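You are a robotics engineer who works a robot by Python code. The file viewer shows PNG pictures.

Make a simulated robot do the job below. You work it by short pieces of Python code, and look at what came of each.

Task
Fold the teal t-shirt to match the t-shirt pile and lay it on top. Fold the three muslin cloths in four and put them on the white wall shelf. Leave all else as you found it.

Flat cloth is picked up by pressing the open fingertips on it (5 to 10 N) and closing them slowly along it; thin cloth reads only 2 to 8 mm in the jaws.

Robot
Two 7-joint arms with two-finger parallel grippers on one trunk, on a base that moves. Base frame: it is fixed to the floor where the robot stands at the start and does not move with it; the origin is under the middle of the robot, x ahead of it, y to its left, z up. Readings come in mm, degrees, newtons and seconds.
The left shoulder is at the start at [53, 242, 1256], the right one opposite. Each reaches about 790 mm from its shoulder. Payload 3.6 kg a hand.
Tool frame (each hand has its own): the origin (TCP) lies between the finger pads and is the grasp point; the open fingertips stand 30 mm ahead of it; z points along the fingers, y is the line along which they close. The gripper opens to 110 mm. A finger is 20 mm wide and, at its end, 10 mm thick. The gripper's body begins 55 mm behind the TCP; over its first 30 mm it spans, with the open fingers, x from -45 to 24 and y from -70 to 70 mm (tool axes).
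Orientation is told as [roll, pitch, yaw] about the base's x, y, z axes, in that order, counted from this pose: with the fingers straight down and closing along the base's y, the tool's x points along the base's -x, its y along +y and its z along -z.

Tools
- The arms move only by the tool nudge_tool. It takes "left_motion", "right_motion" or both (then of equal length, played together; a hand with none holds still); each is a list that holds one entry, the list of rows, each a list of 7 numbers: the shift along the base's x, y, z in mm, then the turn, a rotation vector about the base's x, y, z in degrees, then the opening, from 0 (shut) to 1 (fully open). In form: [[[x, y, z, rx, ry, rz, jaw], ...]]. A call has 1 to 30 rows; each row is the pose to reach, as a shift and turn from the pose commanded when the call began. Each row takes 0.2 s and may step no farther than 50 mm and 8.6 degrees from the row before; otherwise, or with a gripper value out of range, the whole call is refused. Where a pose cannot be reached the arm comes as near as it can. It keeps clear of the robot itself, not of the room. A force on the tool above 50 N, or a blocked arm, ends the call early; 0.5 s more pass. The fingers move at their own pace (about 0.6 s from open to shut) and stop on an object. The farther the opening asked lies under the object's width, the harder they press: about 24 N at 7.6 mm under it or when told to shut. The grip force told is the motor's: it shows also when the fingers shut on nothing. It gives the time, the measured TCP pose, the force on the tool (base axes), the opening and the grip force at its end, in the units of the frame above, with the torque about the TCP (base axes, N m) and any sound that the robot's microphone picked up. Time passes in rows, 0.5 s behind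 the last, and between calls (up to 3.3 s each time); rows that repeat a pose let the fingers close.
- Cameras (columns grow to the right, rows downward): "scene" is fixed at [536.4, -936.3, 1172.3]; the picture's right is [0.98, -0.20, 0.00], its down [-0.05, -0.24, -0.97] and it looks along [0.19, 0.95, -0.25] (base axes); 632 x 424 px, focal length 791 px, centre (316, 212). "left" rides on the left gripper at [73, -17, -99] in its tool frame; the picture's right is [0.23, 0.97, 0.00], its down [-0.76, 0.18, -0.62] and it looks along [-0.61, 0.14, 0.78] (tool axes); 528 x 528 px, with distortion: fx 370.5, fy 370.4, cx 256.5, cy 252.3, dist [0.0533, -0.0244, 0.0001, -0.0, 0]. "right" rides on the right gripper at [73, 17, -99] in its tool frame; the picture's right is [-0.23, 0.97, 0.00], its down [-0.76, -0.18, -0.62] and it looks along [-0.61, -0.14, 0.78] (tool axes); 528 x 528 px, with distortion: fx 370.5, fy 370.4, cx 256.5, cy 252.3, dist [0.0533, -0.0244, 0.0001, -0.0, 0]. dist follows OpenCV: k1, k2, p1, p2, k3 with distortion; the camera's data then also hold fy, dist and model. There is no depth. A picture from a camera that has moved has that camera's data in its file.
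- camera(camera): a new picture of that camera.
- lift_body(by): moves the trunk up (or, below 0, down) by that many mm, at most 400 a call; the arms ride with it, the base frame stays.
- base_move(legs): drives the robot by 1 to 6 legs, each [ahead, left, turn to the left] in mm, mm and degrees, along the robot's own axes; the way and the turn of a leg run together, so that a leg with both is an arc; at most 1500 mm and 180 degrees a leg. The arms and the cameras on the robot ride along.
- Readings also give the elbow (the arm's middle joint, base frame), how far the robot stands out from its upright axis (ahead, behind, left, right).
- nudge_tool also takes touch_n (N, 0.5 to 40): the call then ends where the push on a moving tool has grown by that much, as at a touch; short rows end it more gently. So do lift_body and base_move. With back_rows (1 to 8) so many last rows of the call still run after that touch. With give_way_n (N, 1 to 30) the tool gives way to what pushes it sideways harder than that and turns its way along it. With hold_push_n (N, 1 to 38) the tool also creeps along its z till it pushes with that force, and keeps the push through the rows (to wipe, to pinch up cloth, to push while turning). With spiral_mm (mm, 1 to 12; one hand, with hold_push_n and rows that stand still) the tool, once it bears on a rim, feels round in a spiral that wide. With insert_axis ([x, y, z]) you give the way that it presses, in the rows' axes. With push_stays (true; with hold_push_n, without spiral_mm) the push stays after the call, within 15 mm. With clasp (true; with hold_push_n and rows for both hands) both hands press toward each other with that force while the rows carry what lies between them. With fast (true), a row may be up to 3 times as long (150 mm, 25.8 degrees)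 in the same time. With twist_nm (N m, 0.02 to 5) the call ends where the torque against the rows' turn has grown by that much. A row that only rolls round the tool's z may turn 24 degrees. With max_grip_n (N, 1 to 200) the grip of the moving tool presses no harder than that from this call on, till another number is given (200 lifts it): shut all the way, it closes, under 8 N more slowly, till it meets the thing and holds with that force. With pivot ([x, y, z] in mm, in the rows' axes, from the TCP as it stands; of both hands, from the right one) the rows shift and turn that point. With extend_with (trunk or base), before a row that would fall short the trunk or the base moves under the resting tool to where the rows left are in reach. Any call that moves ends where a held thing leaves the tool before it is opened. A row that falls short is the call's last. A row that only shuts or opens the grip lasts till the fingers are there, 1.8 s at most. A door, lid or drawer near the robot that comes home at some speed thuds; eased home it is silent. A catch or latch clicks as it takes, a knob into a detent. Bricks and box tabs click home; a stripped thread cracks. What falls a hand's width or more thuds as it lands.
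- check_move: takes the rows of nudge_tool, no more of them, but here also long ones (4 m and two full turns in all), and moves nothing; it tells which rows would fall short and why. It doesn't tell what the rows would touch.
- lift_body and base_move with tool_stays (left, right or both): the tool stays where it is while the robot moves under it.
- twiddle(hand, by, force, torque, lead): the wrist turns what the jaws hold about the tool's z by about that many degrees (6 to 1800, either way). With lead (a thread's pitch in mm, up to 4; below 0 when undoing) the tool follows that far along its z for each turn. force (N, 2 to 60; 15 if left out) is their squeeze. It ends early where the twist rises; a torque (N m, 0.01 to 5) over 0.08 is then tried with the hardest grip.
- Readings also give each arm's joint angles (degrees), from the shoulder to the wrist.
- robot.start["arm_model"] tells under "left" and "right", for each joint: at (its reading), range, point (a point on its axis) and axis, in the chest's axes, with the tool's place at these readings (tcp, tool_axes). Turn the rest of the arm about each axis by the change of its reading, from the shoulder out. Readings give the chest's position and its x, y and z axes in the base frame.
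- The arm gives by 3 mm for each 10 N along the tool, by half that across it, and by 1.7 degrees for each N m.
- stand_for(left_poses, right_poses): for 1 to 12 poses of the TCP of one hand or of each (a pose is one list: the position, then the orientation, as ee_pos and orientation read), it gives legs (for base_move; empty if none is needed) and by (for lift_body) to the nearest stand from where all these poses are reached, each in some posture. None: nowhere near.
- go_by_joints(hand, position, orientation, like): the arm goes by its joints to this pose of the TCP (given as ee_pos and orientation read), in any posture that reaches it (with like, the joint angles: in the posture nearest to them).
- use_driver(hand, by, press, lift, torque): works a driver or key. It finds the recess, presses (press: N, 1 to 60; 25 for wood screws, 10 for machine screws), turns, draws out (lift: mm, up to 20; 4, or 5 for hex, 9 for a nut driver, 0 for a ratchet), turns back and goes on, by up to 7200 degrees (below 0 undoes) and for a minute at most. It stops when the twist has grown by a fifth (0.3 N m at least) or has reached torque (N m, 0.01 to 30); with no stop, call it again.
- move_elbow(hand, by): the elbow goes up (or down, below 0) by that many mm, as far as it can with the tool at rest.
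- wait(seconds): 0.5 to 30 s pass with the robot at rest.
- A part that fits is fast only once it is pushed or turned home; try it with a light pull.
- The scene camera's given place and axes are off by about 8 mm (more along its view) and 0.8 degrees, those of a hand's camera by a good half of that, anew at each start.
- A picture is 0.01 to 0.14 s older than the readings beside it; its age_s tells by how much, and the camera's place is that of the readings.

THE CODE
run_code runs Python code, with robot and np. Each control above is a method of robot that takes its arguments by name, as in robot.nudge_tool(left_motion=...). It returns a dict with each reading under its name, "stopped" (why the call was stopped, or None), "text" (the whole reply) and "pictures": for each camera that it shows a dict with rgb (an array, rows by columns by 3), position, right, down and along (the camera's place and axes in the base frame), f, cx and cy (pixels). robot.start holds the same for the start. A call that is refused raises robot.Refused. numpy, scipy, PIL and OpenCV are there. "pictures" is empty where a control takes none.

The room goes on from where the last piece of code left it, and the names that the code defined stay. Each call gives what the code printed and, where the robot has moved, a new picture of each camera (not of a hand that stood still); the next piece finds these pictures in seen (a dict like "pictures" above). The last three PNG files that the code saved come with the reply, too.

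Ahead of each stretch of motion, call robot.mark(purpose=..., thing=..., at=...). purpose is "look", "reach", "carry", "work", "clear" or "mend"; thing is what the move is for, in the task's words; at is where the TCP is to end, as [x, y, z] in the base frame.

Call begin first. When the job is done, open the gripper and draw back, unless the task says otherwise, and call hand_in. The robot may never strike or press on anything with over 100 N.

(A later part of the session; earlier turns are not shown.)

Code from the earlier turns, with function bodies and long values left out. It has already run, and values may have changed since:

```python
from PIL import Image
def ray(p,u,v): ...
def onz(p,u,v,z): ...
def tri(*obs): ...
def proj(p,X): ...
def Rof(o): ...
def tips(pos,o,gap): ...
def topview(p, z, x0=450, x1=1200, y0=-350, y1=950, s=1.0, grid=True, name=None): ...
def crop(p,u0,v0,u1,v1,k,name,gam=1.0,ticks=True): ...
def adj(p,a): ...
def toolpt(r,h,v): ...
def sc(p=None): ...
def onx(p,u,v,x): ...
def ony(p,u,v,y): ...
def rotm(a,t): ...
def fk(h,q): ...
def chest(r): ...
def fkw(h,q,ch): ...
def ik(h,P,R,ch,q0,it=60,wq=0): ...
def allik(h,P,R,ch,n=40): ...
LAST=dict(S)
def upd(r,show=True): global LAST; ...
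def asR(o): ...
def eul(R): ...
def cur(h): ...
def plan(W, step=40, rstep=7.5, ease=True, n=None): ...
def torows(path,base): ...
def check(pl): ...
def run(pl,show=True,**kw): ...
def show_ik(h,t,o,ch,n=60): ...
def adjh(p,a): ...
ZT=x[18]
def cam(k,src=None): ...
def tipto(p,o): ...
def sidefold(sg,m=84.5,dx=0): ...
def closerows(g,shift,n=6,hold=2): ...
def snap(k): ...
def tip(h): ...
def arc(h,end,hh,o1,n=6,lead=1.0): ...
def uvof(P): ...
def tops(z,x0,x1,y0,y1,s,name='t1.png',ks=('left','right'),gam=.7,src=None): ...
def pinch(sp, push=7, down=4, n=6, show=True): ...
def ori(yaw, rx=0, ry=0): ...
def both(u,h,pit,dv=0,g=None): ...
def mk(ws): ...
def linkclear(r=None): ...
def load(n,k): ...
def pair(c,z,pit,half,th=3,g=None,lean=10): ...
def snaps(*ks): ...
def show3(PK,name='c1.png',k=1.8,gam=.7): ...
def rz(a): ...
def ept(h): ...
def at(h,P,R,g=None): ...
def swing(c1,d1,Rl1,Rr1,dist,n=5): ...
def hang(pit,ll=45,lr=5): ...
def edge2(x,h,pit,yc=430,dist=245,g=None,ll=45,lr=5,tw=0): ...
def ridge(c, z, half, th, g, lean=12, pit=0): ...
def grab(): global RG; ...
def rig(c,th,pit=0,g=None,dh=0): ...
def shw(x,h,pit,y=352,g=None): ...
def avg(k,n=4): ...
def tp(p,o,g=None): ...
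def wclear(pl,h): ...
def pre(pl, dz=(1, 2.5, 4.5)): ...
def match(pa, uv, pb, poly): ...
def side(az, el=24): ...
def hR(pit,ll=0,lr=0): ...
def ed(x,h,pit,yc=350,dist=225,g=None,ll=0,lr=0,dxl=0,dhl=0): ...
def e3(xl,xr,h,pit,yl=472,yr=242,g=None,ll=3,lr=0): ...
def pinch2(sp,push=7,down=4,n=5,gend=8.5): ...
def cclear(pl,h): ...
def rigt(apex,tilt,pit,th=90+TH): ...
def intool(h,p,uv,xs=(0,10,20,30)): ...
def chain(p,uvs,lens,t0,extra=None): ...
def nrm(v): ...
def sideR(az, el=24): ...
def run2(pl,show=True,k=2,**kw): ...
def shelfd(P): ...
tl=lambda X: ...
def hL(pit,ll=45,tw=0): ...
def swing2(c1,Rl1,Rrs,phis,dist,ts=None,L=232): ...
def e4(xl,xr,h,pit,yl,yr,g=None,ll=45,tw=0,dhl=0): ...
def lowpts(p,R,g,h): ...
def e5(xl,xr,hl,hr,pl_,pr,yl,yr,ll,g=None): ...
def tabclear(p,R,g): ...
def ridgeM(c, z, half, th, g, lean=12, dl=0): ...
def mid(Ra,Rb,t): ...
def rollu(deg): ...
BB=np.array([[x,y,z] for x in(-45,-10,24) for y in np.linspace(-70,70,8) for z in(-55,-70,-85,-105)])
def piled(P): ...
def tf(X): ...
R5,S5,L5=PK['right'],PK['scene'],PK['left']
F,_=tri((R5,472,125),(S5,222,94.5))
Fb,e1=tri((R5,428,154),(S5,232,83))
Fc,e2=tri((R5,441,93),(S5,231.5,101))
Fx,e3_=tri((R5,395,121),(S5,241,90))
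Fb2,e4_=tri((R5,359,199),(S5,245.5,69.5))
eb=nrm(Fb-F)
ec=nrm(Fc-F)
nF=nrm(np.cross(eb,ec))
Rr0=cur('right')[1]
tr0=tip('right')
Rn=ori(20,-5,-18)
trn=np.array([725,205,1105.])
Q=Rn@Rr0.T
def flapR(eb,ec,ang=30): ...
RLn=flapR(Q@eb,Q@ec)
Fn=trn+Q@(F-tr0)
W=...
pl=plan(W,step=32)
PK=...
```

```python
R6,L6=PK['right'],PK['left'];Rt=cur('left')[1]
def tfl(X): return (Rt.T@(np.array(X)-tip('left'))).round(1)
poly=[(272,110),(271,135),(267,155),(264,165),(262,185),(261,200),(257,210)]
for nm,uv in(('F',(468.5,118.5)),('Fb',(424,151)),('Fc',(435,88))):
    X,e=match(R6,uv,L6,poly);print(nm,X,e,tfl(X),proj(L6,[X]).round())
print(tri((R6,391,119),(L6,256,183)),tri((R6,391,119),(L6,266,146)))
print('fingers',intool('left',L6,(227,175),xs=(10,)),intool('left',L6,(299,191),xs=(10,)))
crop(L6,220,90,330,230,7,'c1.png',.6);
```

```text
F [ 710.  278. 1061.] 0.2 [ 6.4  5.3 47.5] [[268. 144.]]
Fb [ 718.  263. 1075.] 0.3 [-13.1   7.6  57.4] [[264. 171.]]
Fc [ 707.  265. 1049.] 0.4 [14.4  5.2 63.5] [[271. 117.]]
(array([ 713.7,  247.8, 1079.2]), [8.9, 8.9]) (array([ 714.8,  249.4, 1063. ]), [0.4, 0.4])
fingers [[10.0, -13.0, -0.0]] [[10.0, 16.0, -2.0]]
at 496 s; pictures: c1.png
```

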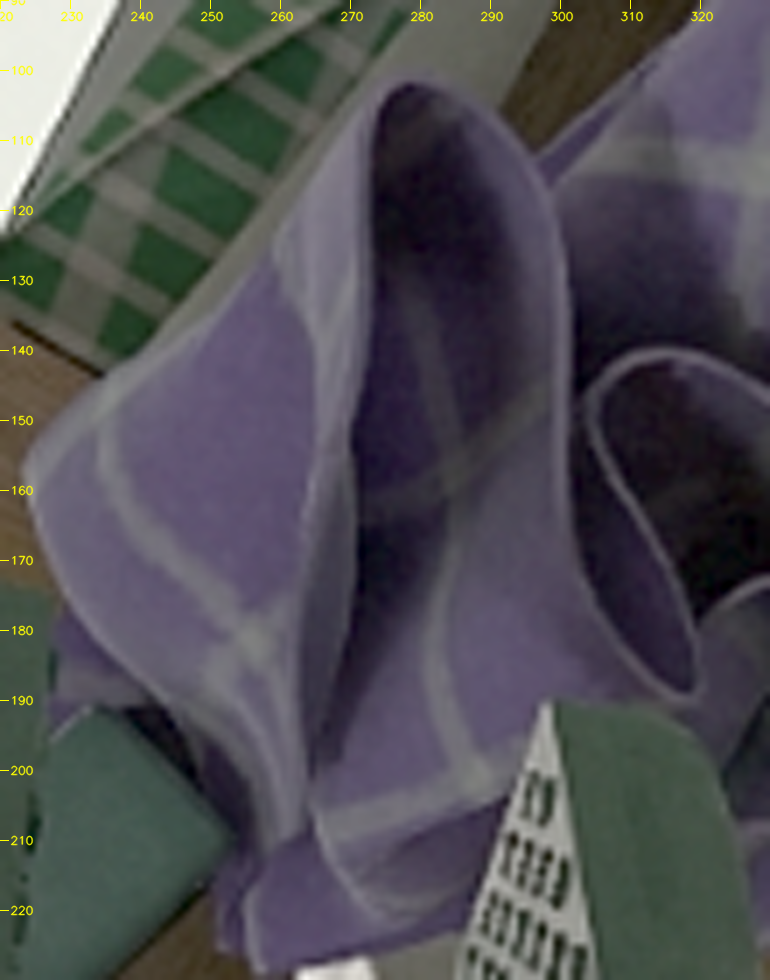

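```python
X,e=match(R6,(407,172),L6,[(296,115),(299,125),(300,165),(303,175),(312,186)]);print('next layer',tfl(X),e)
p0,Rt,_=cur('left')
pl={'left':[(p0+Rt@np.array(d,float),Rt,g) for d,g in(((1,1.5,10),24),((2.5,3.5,28),21),((3,3.5,46),20),((3,3.5,59),20),((3,3.5,66),20))]}
if check(pl):
    r=run(pl);print(linkclear())
    PK={k:avg(k,3) for k in('scene','left','right')}
    crop(PK['left'],170,100,370,300,4.5,'c1.png',.6);crop(PK['right'],330,20,528,240,4,'c2.png',.6)
```

```text
next layer [-9.1 28.9 56.9] 0.1
5 rows: every row is in reach
t 497.7 stopped: None | base [275.8, 220.6, 0.6] chest [379.7, 224.1, 1056.9]
  left [709.8, 287.8, 1067.9] [-45.7, -64.7, -43.2] F [0.7, -1.0, 1.5] gap 19.8 0.1 elb [592.2, 708.0, 1018.1] q [93.0, 55.0, -58.0, 126.0, 141.0, -52.0, 2.0]
  right [715.9, 207.5, 1133.8] [-11.0, -14.8, 20.9] F [-0.7, -1.3, 0.0] gap 3.0 23.9 elb [608.1, -59.1, 1281.0] q [155.0, 13.0, -93.0, 97.0, 159.0, -118.0, 103.0]
  >> ["left joints allow a turn about the tool's z of: [250.0, -190.0]"]
{'left': 29, 'right': 49}
at 498 s; pictures: scene, left, c1.png, c2.png
```

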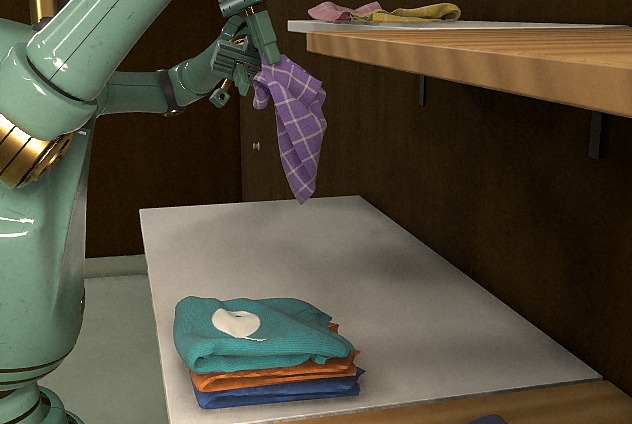

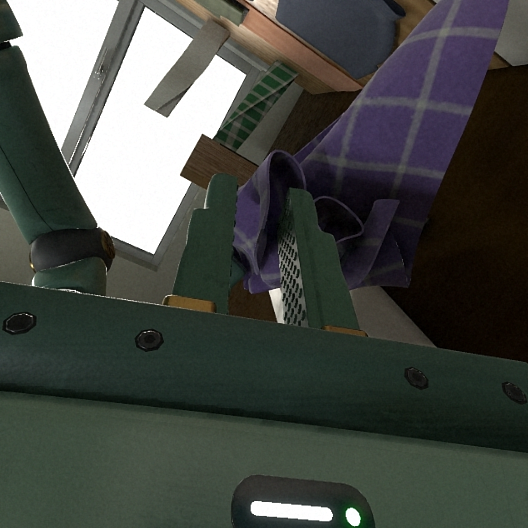

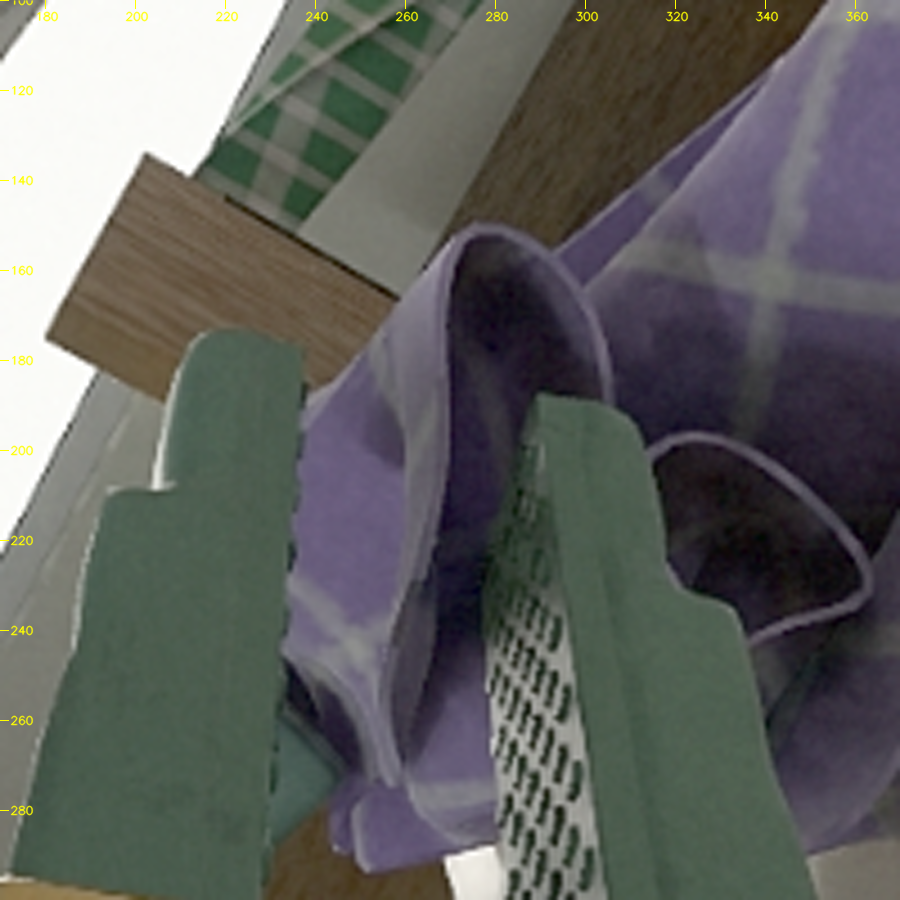

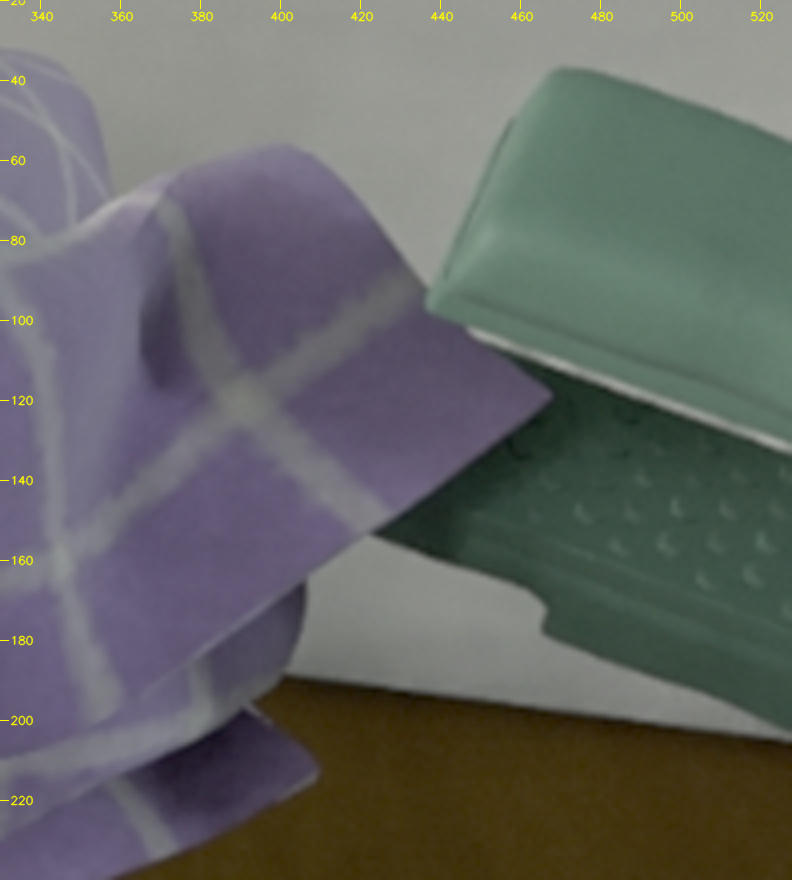

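```python
p0,Rt,_=cur('left')
r=run({'left':[(p0+Rt@[0,0,2],Rt,0)]*2},max_grip_n=20)
if r['left_finger_force']>10:
    robot.mark(purpose='mend',thing='purple muslin cloth',at=(cur('left')[0]+[-8,24,-24]).round().tolist())
    r=upd(robot.nudge_tool(right_motion=[[[0,0,0,0,0,0,0]]],max_grip_n=9))
    d=nrm(-Q@eb+[0,0,-.3]);print(d.round(2));p0=cur('left')[0]
    r=run({'left':[(p0+d*s,Rt,0) for s in(4,9,14,19,25,32)]})
    PK={k:avg(k,3) for k in('scene','left','right')}
    crop(PK['right'],200,60,420,280,4,'c2.png',.6)
```

```text
t 498.5 stopped: None | base [275.8, 220.6, 0.6] chest [379.6, 224.2, 1056.9]
  left [710.0, 286.3, 1066.9] [-45.9, -64.6, -43.1] F [0.8, -1.1, 1.5] gap 1.8 24.1 elb [592.9, 707.1, 1017.0] q [93.0, 55.0, -58.0, 126.0, 140.0, -52.0, 2.0]
  right [715.8, 207.6, 1133.9] [-11.0, -14.8, 20.9] F [-0.6, -1.3, 0.1] gap 3.0 23.5 elb [608.1, -59.1, 1281.0] q [155.0, 13.0, -93.0, 97.0, 159.0, -118.0, 103.0]
  >> ["left joints allow a turn about the tool's z of: [250.0, -190.0]"]
t 499.3 stopped: None | base [275.8, 220.6, 0.6] chest [379.5, 224.2, 1056.9]
  left [710.0, 286.3, 1066.9] [-45.9, -64.6, -43.1] F [0.9, -1.3, 1.6] gap 1.8 24.0 elb [592.9, 707.1, 1017.0] q [93.0, 55.0, -58.0, 126.0, 140.0, -52.0, 2.0]
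  right [715.8, 207.4, 1133.6] [-11.3, -15.2, 20.5] F [-0.7, -1.3, -0.2] gap 3.5 9.7 elb [608.1, -59.1, 1282.1] q [155.0, 13.0, -93.0, 98.0, 158.0, -117.0, 103.0]
  >> ["right joints allow a turn about the tool's z of: [80.0, -300.0]"]
[-0.21  0.62 -0.76]
t 501.1 stopped: None | base [275.8, 220.6, 0.6] chest [379.6, 224.2, 1056.9]
  left [703.2, 305.9, 1043.3] [-44.7, -64.9, -44.0] F [0.8, -1.4, 1.6] gap 1.8 24.0 elb [570.1, 722.8, 1006.0] q [87.0, 59.0, -56.0, 128.0, 142.0, -52.0, -4.0]
  right [715.8, 206.6, 1133.8] [-11.0, -15.2, 20.8] F [-0.5, -1.1, -0.1] gap 2.0 9.8 elb [608.0, -60.1, 1280.9] q [155.0, 14.0, -93.0, 98.0, 158.0, -117.0, 103.0]
  >> ["left joints allow a turn about the tool's z of: [250.0, -200.0]"]
at 503 s; pictures: scene, left, c2.png
```

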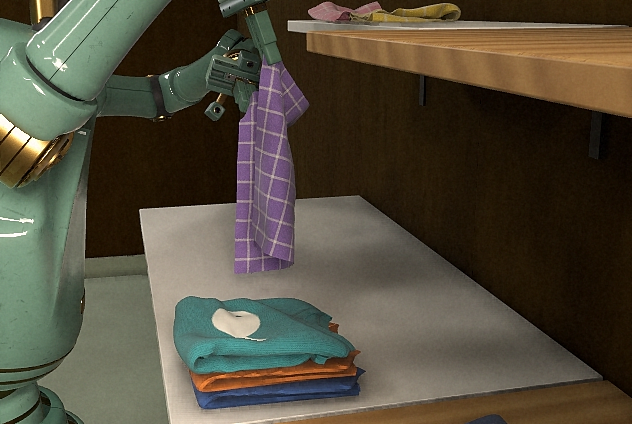

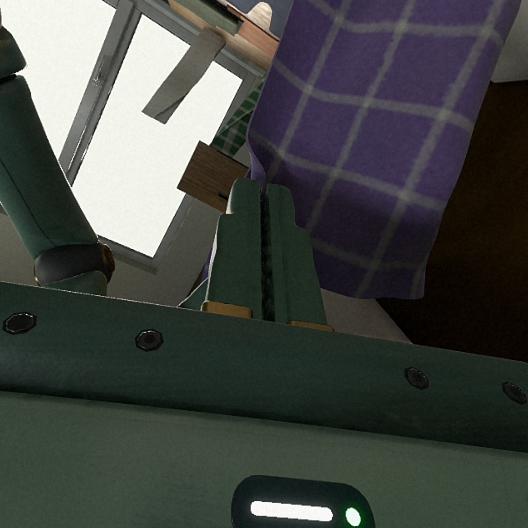

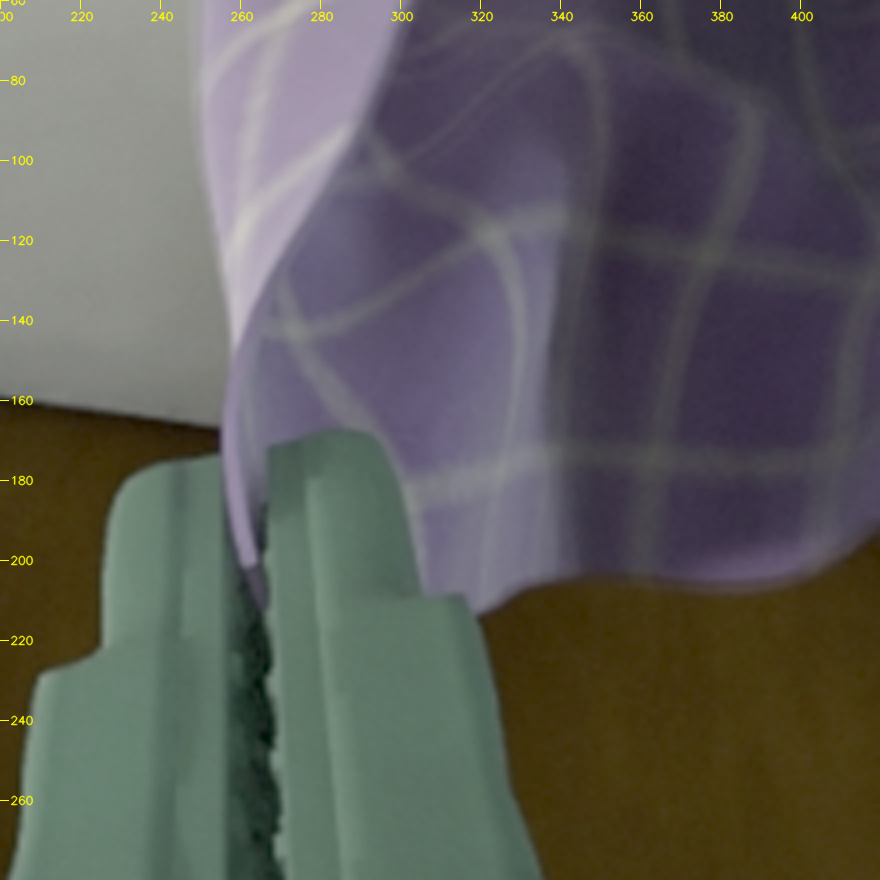

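```python
print(intool('right',PK['right'],(262,201),xs=(4,7,10)))
EP={'left':np.array([3,0,11.]),'right':np.array([7,0,18.])}
Rl1,Rr1=ori(-90,-26,-14),ori(90,24,-14)
a0,b0=ept('left'),ept('right');a1=np.array([706,394,1085.]);b1=np.array([710,124,1085.])
ws=[(at('left',a0+(a1-a0)*f,mid(cur('left')[1],Rl1,f),0),at('right',b0+(b1-b0)*f,mid(cur('right')[1],Rr1,min(1,f*1.1)),0)) for f in(.33,.66,1)]
pl=plan(mk(ws),step=22);print([(wclear(pl,h),cclear(pl,h)) for h in pl])
print([min(shelfd(p+BB@R.T).min().round() for p,R,g in pl[h]) for h in pl])
if check(pl):
    robot.mark(purpose='work',thing='purple muslin cloth',at=ws[-1][0][0].round().tolist())
    r=run(pl,max_grip_n=20);print(ept('left'),ept('right'),linkclear())
    PK={k:avg(k,3) for k in('scene','left','right')}
```

```text
[[4.0, -0.0, -9.0], [7.0, 0.0, -14.0], [10.0, 1.0, -19.0]]
[(np.float64(45.0), np.float64(102.0)), (np.float64(115.0), np.float64(99.0))]
[np.float64(11.0), np.float64(37.0)]
12 rows: every row is in reach
t 509.0 stopped: None | base [275.8, 220.6, 0.6] chest [379.9, 224.3, 1056.1]
  left [703.4, 396.7, 1095.6] [15.7, -25.3, -96.6] F [0.7, -0.9, 0.6] gap 1.8 24.3 elb [572.0, 716.0, 1119.9] q [124.0, 57.0, -65.0, 123.0, 150.0, -106.0, 14.0]
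  right [704.7, 123.5, 1103.1] [-15.0, -22.9, 95.6] F [-1.8, -0.7, -0.1] gap 2.0 24.0 elb [647.1, -198.0, 1120.0] q [119.0, 40.0, -56.0, 120.0, 148.0, -117.0, 34.0]
  >> ["left joints allow a turn about the tool's z of: [220.0, -180.0]", "right joints allow a turn about the tool's z of: [180.0, -230.0]"]
[ 706.14846212  394.55658959 1084.74404551] [ 709.30554838  124.27036931 1084.35979042] {'left': 48, 'right': -10}
at 510 s; pictures: scene, right, left
```

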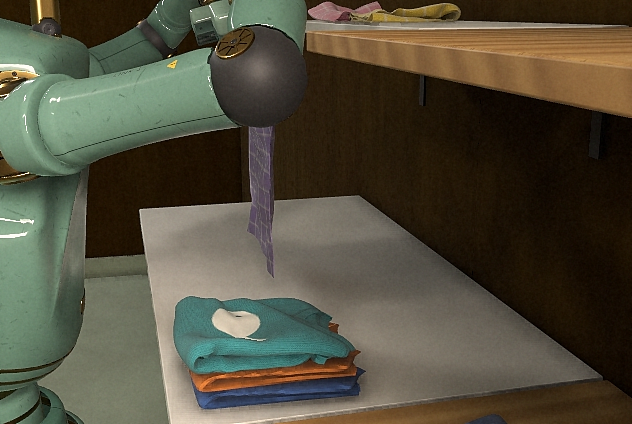

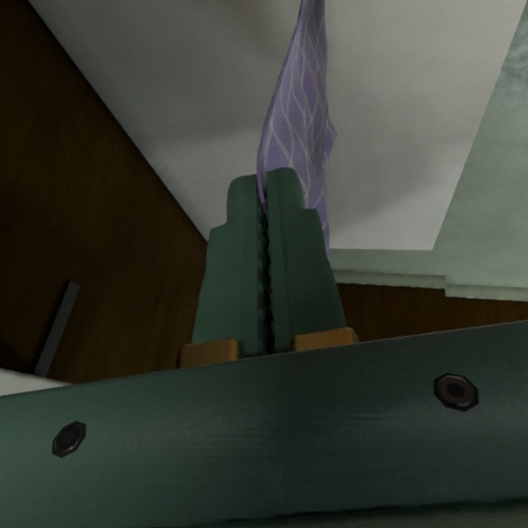

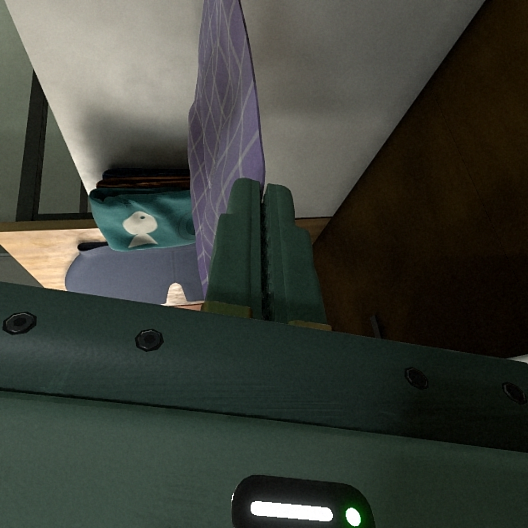

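```python
crop(PK['scene'],200,0,360,135,6,'c3.png',.8)
p,R,pts=fkw('right',LAST['right_joint angles'],chest(LAST));print(pts.round().tolist());print(LAST['text'][-400:])
robot.mark(purpose='work',thing='purple muslin cloth',at=[518,124,1103])
r=upd(robot.base_move(legs=[[-187,0,0]]));print(ept('left'),ept('right'),linkclear())
```

```text
[[400.0, 51.0, 1051.0], [400.0, -17.0, 1051.0], [471.0, -77.0, 1066.0], [647.0, -198.0, 1121.0], [668.0, -124.0, 1179.0], [662.0, 48.0, 1273.0], [674.0, 70.0, 1224.0]]
198.0, 1120.0]
left joints allow a turn about the tool's z of: [220.0, -180.0]
right joints allow a turn about the tool's z of: [180.0, -230.0]
trunk travel left (down, up): [-170.0, 593.0]
robot x, y, heading: [275.8, 220.6, 0.6]
stands out: [480.0, 320.0, 560.0, 500.0]
chest position: [379.9, 224.3, 1056.1]
chest axes: [[0.9573, 0.0071, -0.2891], [-0.0075, 1.0, -0.0002], [0.289, 0.0024, 0.9573]]
t 512.8 stopped: None | base [86.9, 224.4, 0.5] chest [194.1, 222.7, 1055.8]
  left [517.2, 394.6, 1095.6] [15.4, -25.3, -96.4] F [0.8, -0.9, 0.7] gap 1.8 23.8 elb [387.0, 714.9, 1119.9] q [124.0, 57.0, -65.0, 123.0, 150.0, -106.0, 14.0]
  right [519.4, 122.2, 1103.7] [-15.1, -23.1, 95.9] F [-2.0, -1.2, 0.0] gap 2.0 23.8 elb [460.9, -200.0, 1119.9] q [119.0, 40.0, -56.0, 120.0, 148.0, -116.0, 34.0]
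[ 519.90004994  392.46582434 1084.73008627] [ 524.02523422  123.05947534 1084.96851553] {'left': 234, 'right': 176}
at 513 s; pictures: scene, right, left, c3.png
```

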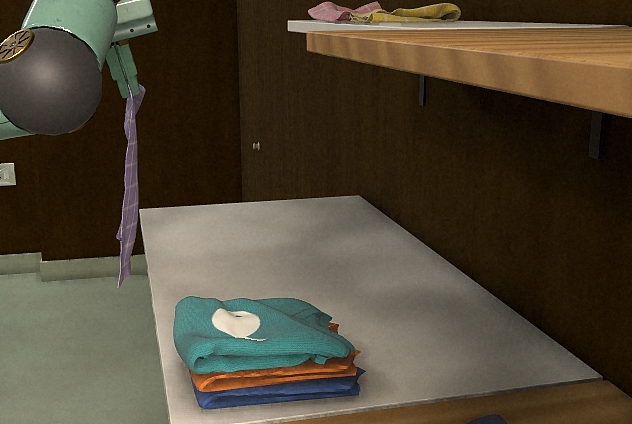

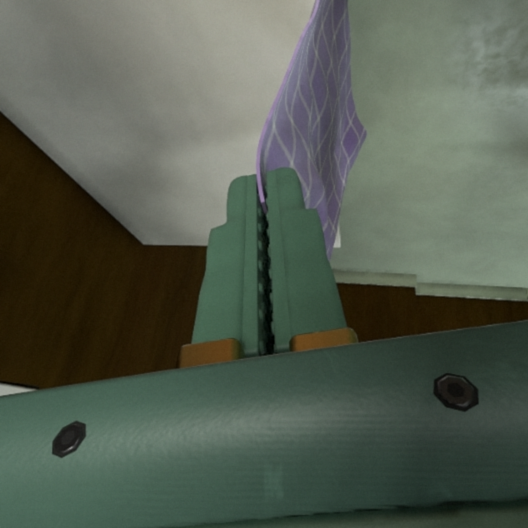

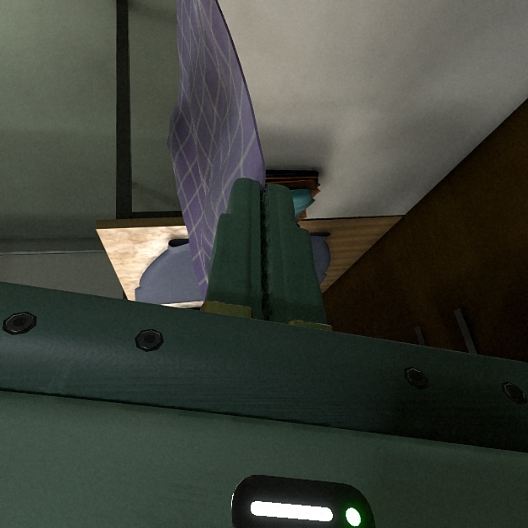

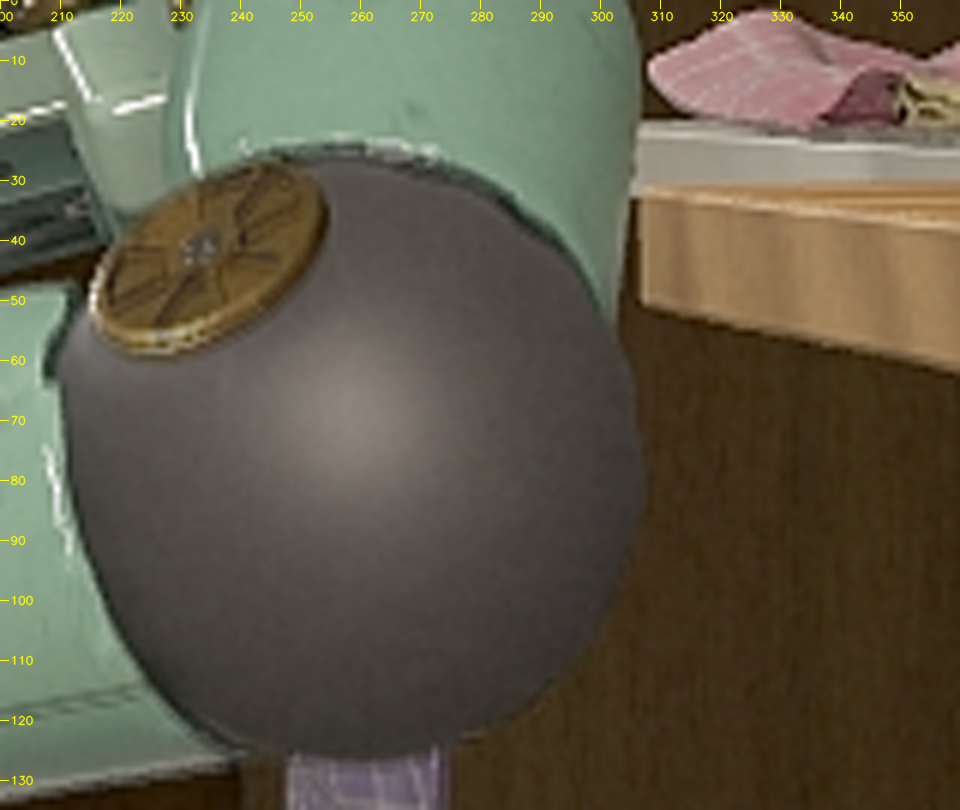

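```python
S7=avg('scene',2);print(ony(S7,119,288,122).round(),ony(S7,117,238,396).round())
def e6(xl,xr,h,pit,yl,yr,ll=26,lr=24,g=None): return at('left',[xl,yl,ZT+h],ori(-90,-ll,pit),g),at('right',[xr,yr,ZT+h],ori(90,lr,pit),g)
W1=[e6(514,520,235,-12,398,126),e6(526,532,165,-12,402,129),e6(610,617,138,-16,404,131),e6(786,794,122,-24,408,135)]
pl=plan(mk(W1),step=30);print([(wclear(pl,h),cclear(pl,h)) for h in pl],min(piled(p+BB@R.T).min().round() for p,R,g in pl['right']))
if check(pl):
    robot.mark(purpose='work',thing='purple muslin cloth',at=W1[-1][0][0].round().tolist())
    r=run(pl);print(ept('left'),ept('right'),linkclear())
    PK={k:avg(k,3) for k in('scene','left','right')}
    im=np.hstack([topview(PK[k],ZT+2,540,880,80,460,1.6) for k in('left','right','scene')]);im=((im/255.)**.7*255).astype(np.uint8);Image.fromarray(im).save('t1.png')
    crop(PK['scene'],160,180,350,320,6,'c3.png',.7);
```

```text
[498. 122. 813.] [488. 396. 807.]
[(np.float64(76.0), np.float64(196.0)), (np.float64(59.0), np.float64(170.0))] 109.0
16 rows: every row is in reach
t 520.0 stopped: None | base [87.0, 224.4, 0.5] chest [194.5, 222.7, 1055.8]
  left [781.6, 410.4, 894.7] [26.1, -23.8, -101.1] F [0.6, -0.6, 1.1] gap 1.8 24.6 elb [467.0, 637.9, 997.1] q [92.0, 38.0, -66.0, 78.0, 108.0, -81.0, -37.0]
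  right [786.4, 134.2, 901.4] [-25.8, -22.0, 100.3] F [-2.1, -1.3, -0.1] gap 2.0 24.0 elb [501.1, -108.0, 958.0] q [85.0, 21.0, -50.0, 77.0, 93.0, -96.0, -23.0]
  >> ["left joints allow a turn about the tool's z of: [140.0, -250.0]", "right joints allow a turn about the tool's z of: [190.0, -150.0]"]
[786.10979082 408.25008314 884.45111497] [794.18292205 135.1880148  883.75205533] {'left': 84, 'right': 67}
at 521 s; pictures: scene, right, left, t1.png, c3.png
```

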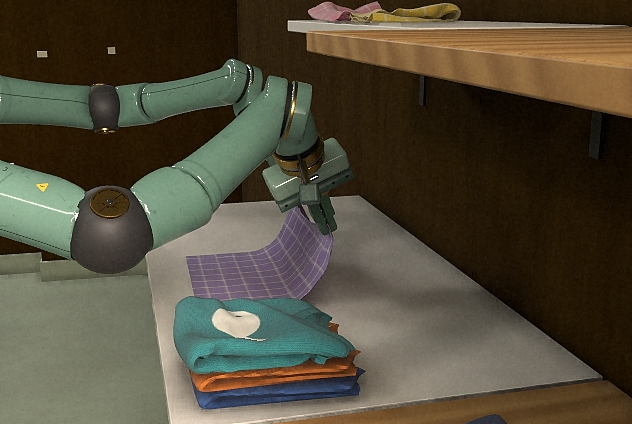

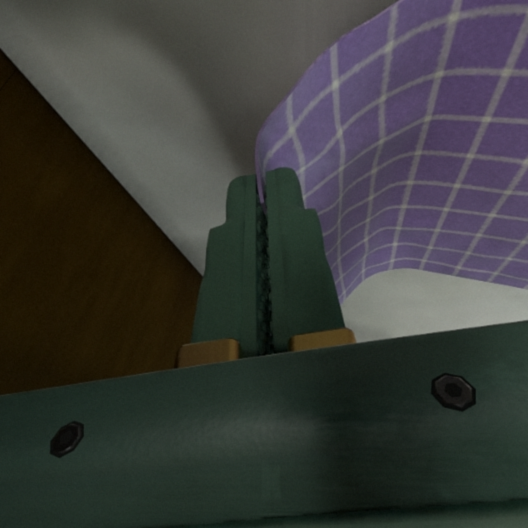

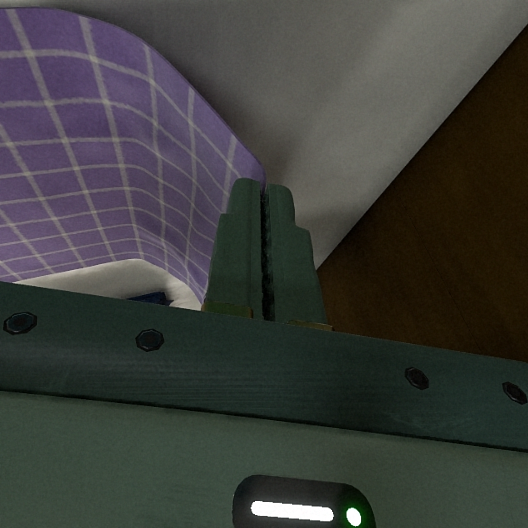

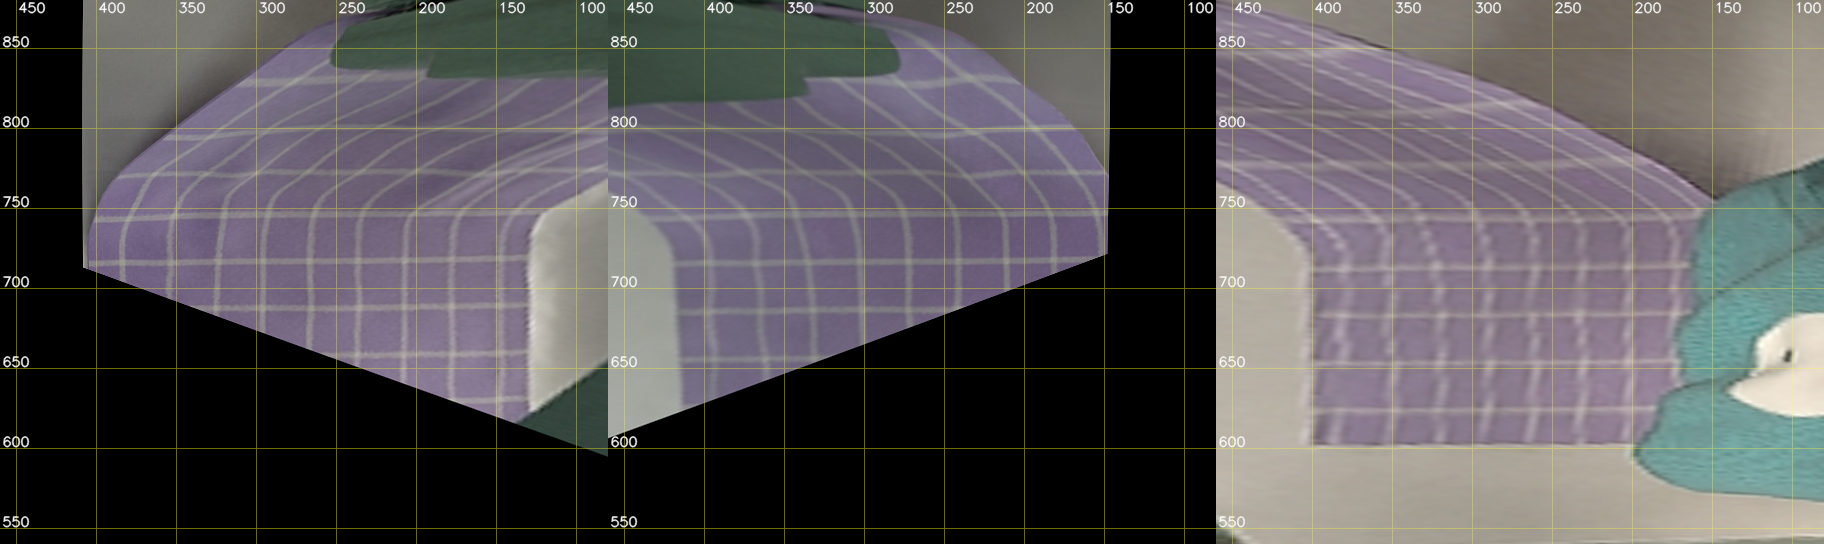

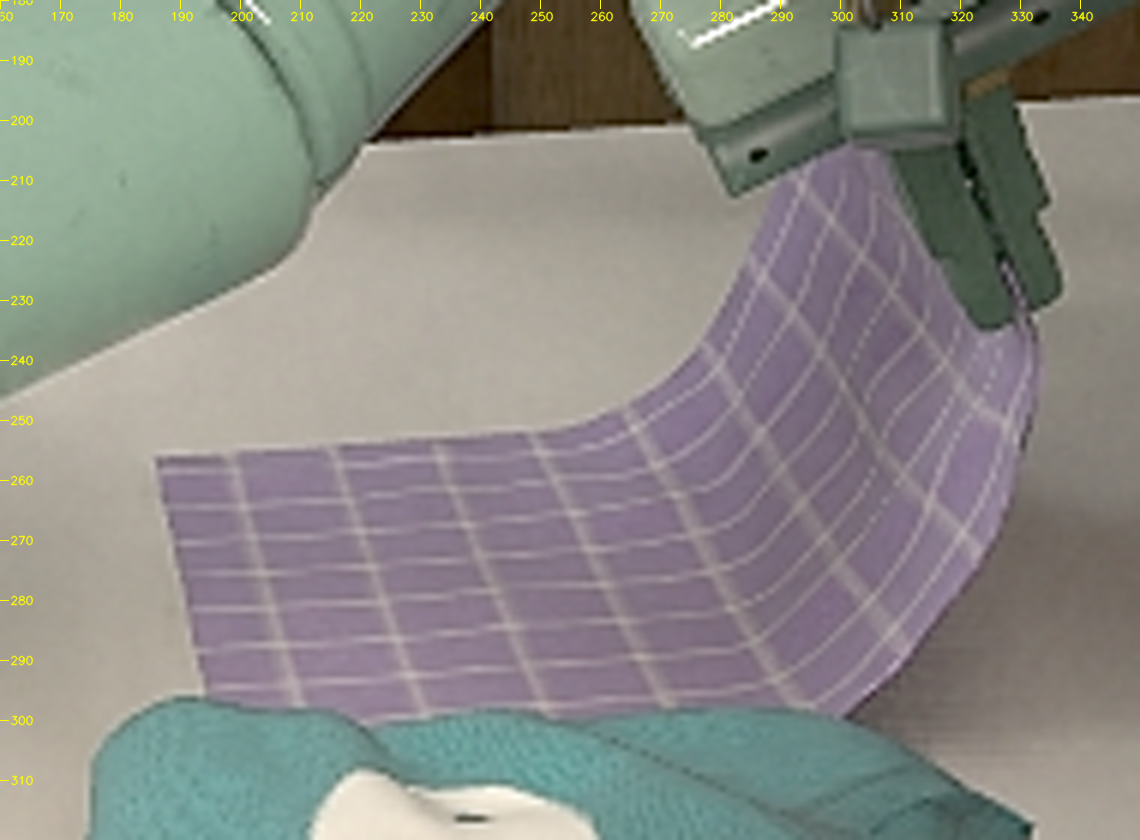

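```python
def e7(xl,xr,h,pit,yl,yr,ll,lr,g=None): return e6(xl,xr,h,pit,yl,yr,ll,lr,g)
W2=[e7(744,746,130,-31,409,136,25,21),e7(704,701,114,-38,410,137,24,17),e7(665,658,77,-43,411,137,23,13),e7(638,628,46,-46,412,138,22,10),e7(620,609,25,-47,412,138,22,9)]
pl=plan(mk(W2),step=19)
print([np.min([tabclear(p,R,15) for p,R,g in pl[h]],0) for h in pl])
cp=np.array([p+R@[73,17,-99] for p,R,g in pl['right']]);print(cp[-1].round(),(piled(cp)-28).min().round(),min(piled(p+BB@R.T).min().round() for p,R,g in pl['right']))
cl=pl['left'][-1];print((cl[0]+cl[1]@[73,-17,-99]).round());ok=check(pl)
```

```text
[array([10.2,  0. ]), array([40.3,  3.8])]
[520.  55. 847.] 14.0 85.0
[553. 518. 827.]
14 rows: every row is in reach
at 521 s; pictures: scene
```

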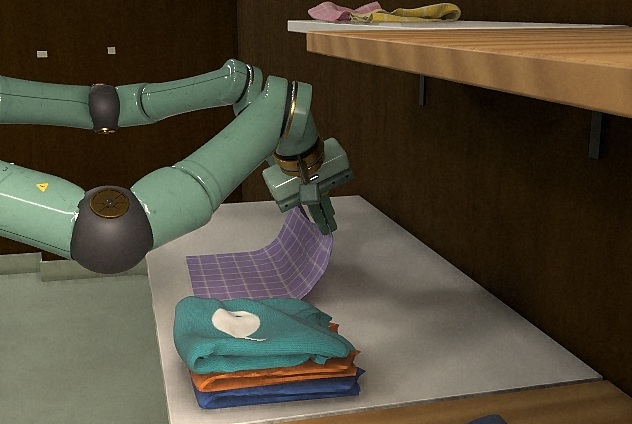

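```python
W2=[e7(744,746,130,-31,409,136,25,18),e7(704,701,114,-38,410,137,24,13),e7(665,658,77,-43,411,137,23,9),e7(638,628,47,-46,412,138,22,8),e7(620,609,25,-47,412,138,21,8)]
W2[-1]=((W2[-1][0][0]+[0,0,5],)+W2[-1][0][1:],W2[-1][1])
pl=plan(mk(W2),step=19)
cp=np.array([p+R@[73,17,-99] for p,R,g in pl['right']]);print([np.min([tabclear(p,R,15) for p,R,g in pl[h]],0) for h in pl],(piled(cp)-28).min().round())
if check(pl):
    robot.mark(purpose='work',thing='purple muslin cloth',at=W2[-1][0][0].round().tolist())
    r=run(pl);print(ept('left'),ept('right'))
    PK={k:avg(k,3) for k in('scene','left','right')}
    im=np.hstack([topview(PK[k],ZT+3,540,800,90,450,1.7) for k in('left','right','scene')]);im=((im/255.)**.7*255).astype(np.uint8);Image.fromarray(im).save('t1.png')
    crop(PK['scene'],160,200,320,320,7,'c3.png',.7);
```

```text
[array([15.8,  3.4]), array([40.7,  3.8])] 16.0
14 rows: every row is in reach
t 524.3 stopped: None | base [87.0, 224.4, 0.5] chest [194.3, 222.8, 1056.0]
  left [612.1, 412.8, 801.3] [49.0, -14.0, -105.9] F [0.5, -1.7, 0.9] gap 1.8 23.6 elb [334.1, 730.0, 938.2] q [61.0, 62.0, -66.0, 132.0, 43.0, -60.0, -6.0]
  right [595.0, 142.9, 801.7] [-47.2, -5.4, 96.0] F [-1.1, 0.4, -0.5] gap 2.0 24.1 elb [423.1, -164.1, 867.0] q [63.0, 33.0, -72.0, 131.0, 47.0, -112.0, 23.0]
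  >> ["left joints allow a turn about the tool's z of: [220.0, -230.0]", "right joints allow a turn about the tool's z of: [180.0, -250.0]"]
[620.40335761 411.64609337 793.57195032] [608.74293349 138.49439898 788.86557525]
at 524 s; pictures: scene, right, left, t1.png, c3.png
```

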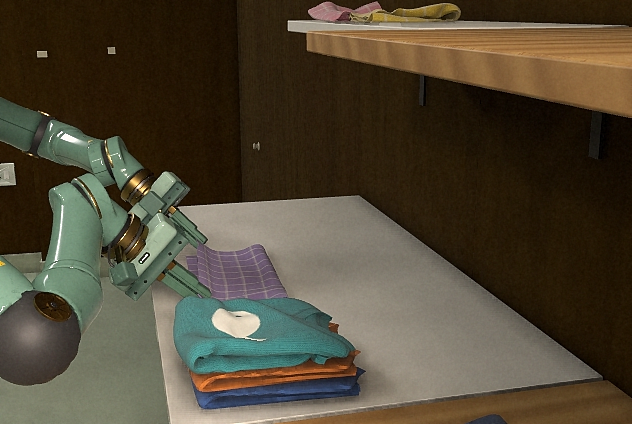

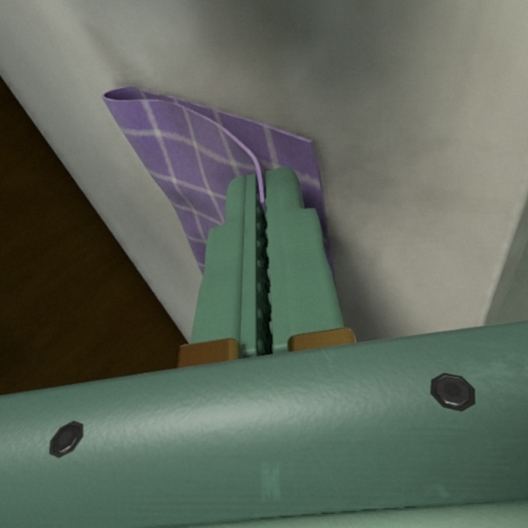

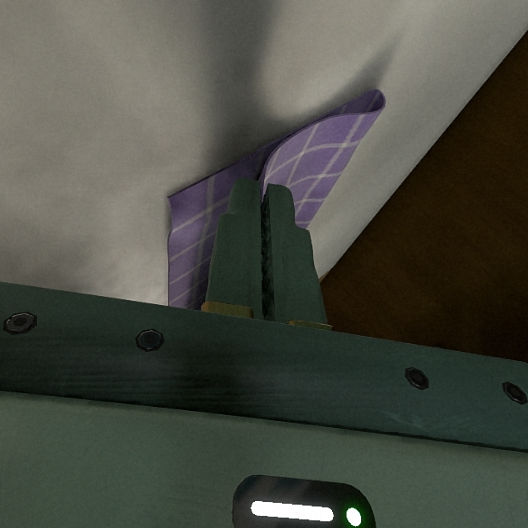

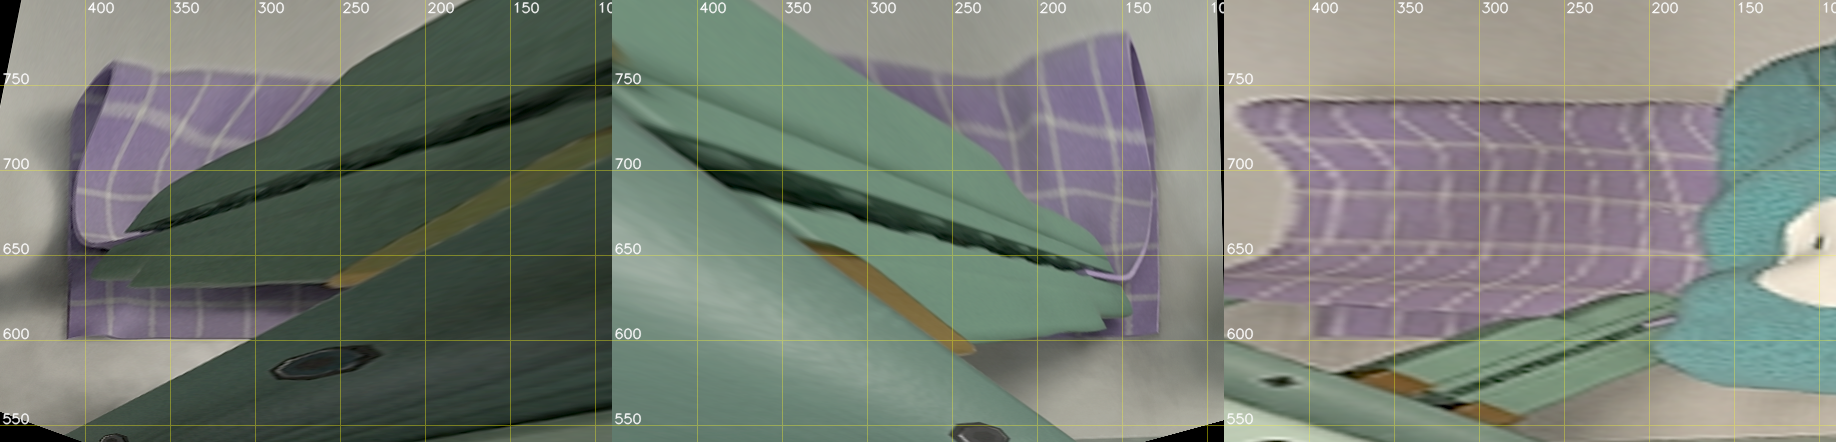

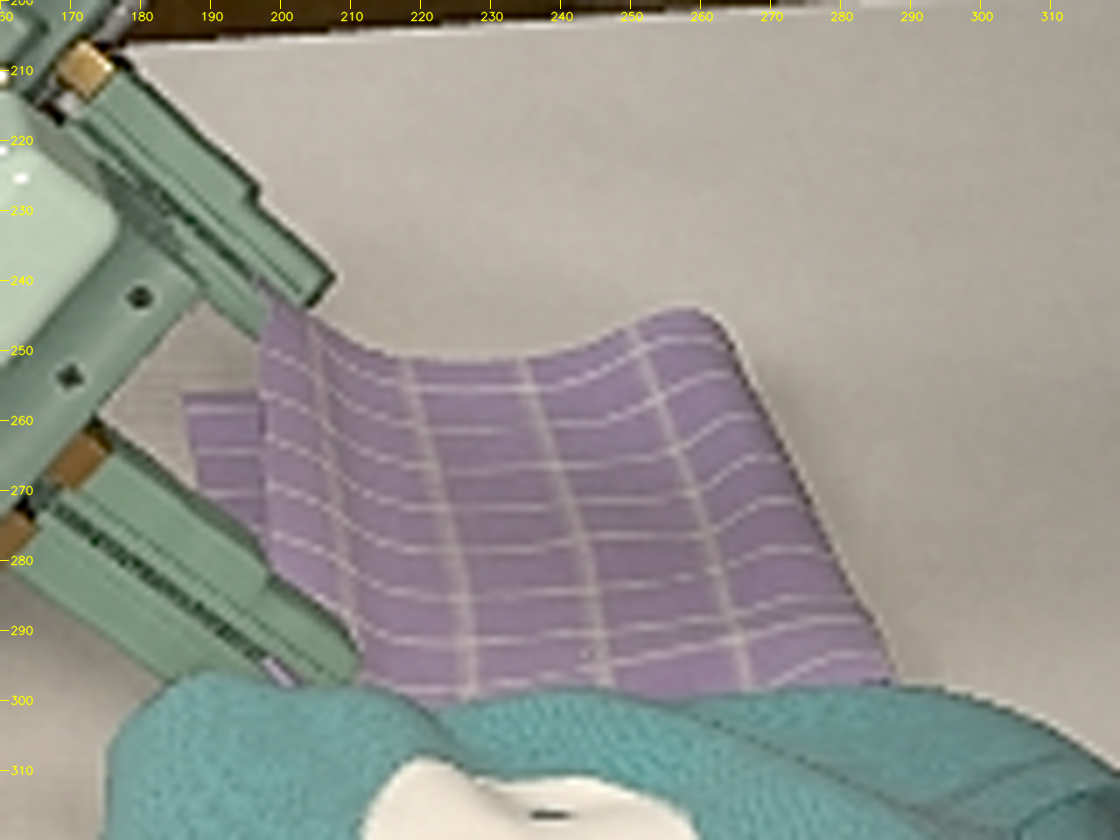

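```python
pl_,Rl_,_=cur('left');pr_,Rr_,_=cur('right')
Rp=ori(0,0,-4);Rf=ori(180,0,10)
W={'left':[(pl_-2*Rl_[:,2],Rl_,14),(pl_-32*Rl_[:,2]+[-4,0,0],mid(Rl_,Rp,.04),18),([610,400,872],mid(Rl_,Rp,.42),50),([690,345,872],mid(Rl_,Rp,.85),90),tp([733,325,ZT+45],Rp,100)],
   'right':[(pr_-2*Rr_[:,2],Rr_,14),(pr_-30*Rr_[:,2]+[-4,0,0],mid(Rr_,Rf,.04),18),([605,145,875],mid(Rr_,Rf,.42),24),([680,148,880],mid(Rr_,Rf,.85),30),tp([712,148,ZT+65],Rf,34)]}
pl=plan(W,step=40,ease=False)
pl={h:[(cur(h)[0],cur(h)[1],14)]+v for h,v in pl.items()}
cp=np.array([p+R@[73,17,-99] for p,R,g in pl['right']])
ok=check(pl);print([np.min([tabclear(p,R,g) for p,R,g in pl[h]],0) for h in pl],wclear(pl,'right'),cclear(pl,'right'),wclear(pl,'left'),(piled(cp)-28).min().round())
if ok:
    robot.mark(purpose='clear',thing='purple muslin cloth',at=W['left'][-1][0].round().tolist())
    r=run(pl);print(linkclear())
    PK={k:avg(k,3) for k in('scene','left','right')}
    im=np.hstack([topview(PK[k],ZT+4,560,790,90,450,1.7) for k in('left','right','scene')]);im=((im/255.)**.7*255).astype(np.uint8);Image.fromarray(im).save('t1.png')
    crop(PK['scene'],160,200,320,320,7,'c3.png',.7);
```

```text
16 rows: every row is in reach
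[array([16.5,  4.5]), array([41.7,  5.2])] 50.0 148.0 78.0 17.0
t 528.5 stopped: None | base [87.0, 224.4, 0.5] chest [195.1, 222.9, 1055.4]
  left [730.4, 325.0, 836.9] [0.4, -3.9, 0.2] F [0.2, 0.0, 0.2] gap 99.8 0.1 elb [512.9, 527.1, 993.8] q [95.0, 16.0, -74.0, 70.0, 111.0, -118.0, 90.0]
  right [717.8, 147.8, 856.4] [-0.4, -9.8, 179.8] F [0.0, -0.7, 0.7] gap 35.0 0.1 elb [524.1, -31.1, 1001.1] q [96.0, 8.0, -67.0, 55.0, 128.0, -137.0, -82.0]
  >> ["left joints allow a turn about the tool's z of: [270.0, -90.0]", "right joints allow a turn about the tool's z of: [280.0, -100.0]"]
{'left': 87, 'right': 58}
at 528 s; pictures: scene, right, left, t1.png, c3.png
```

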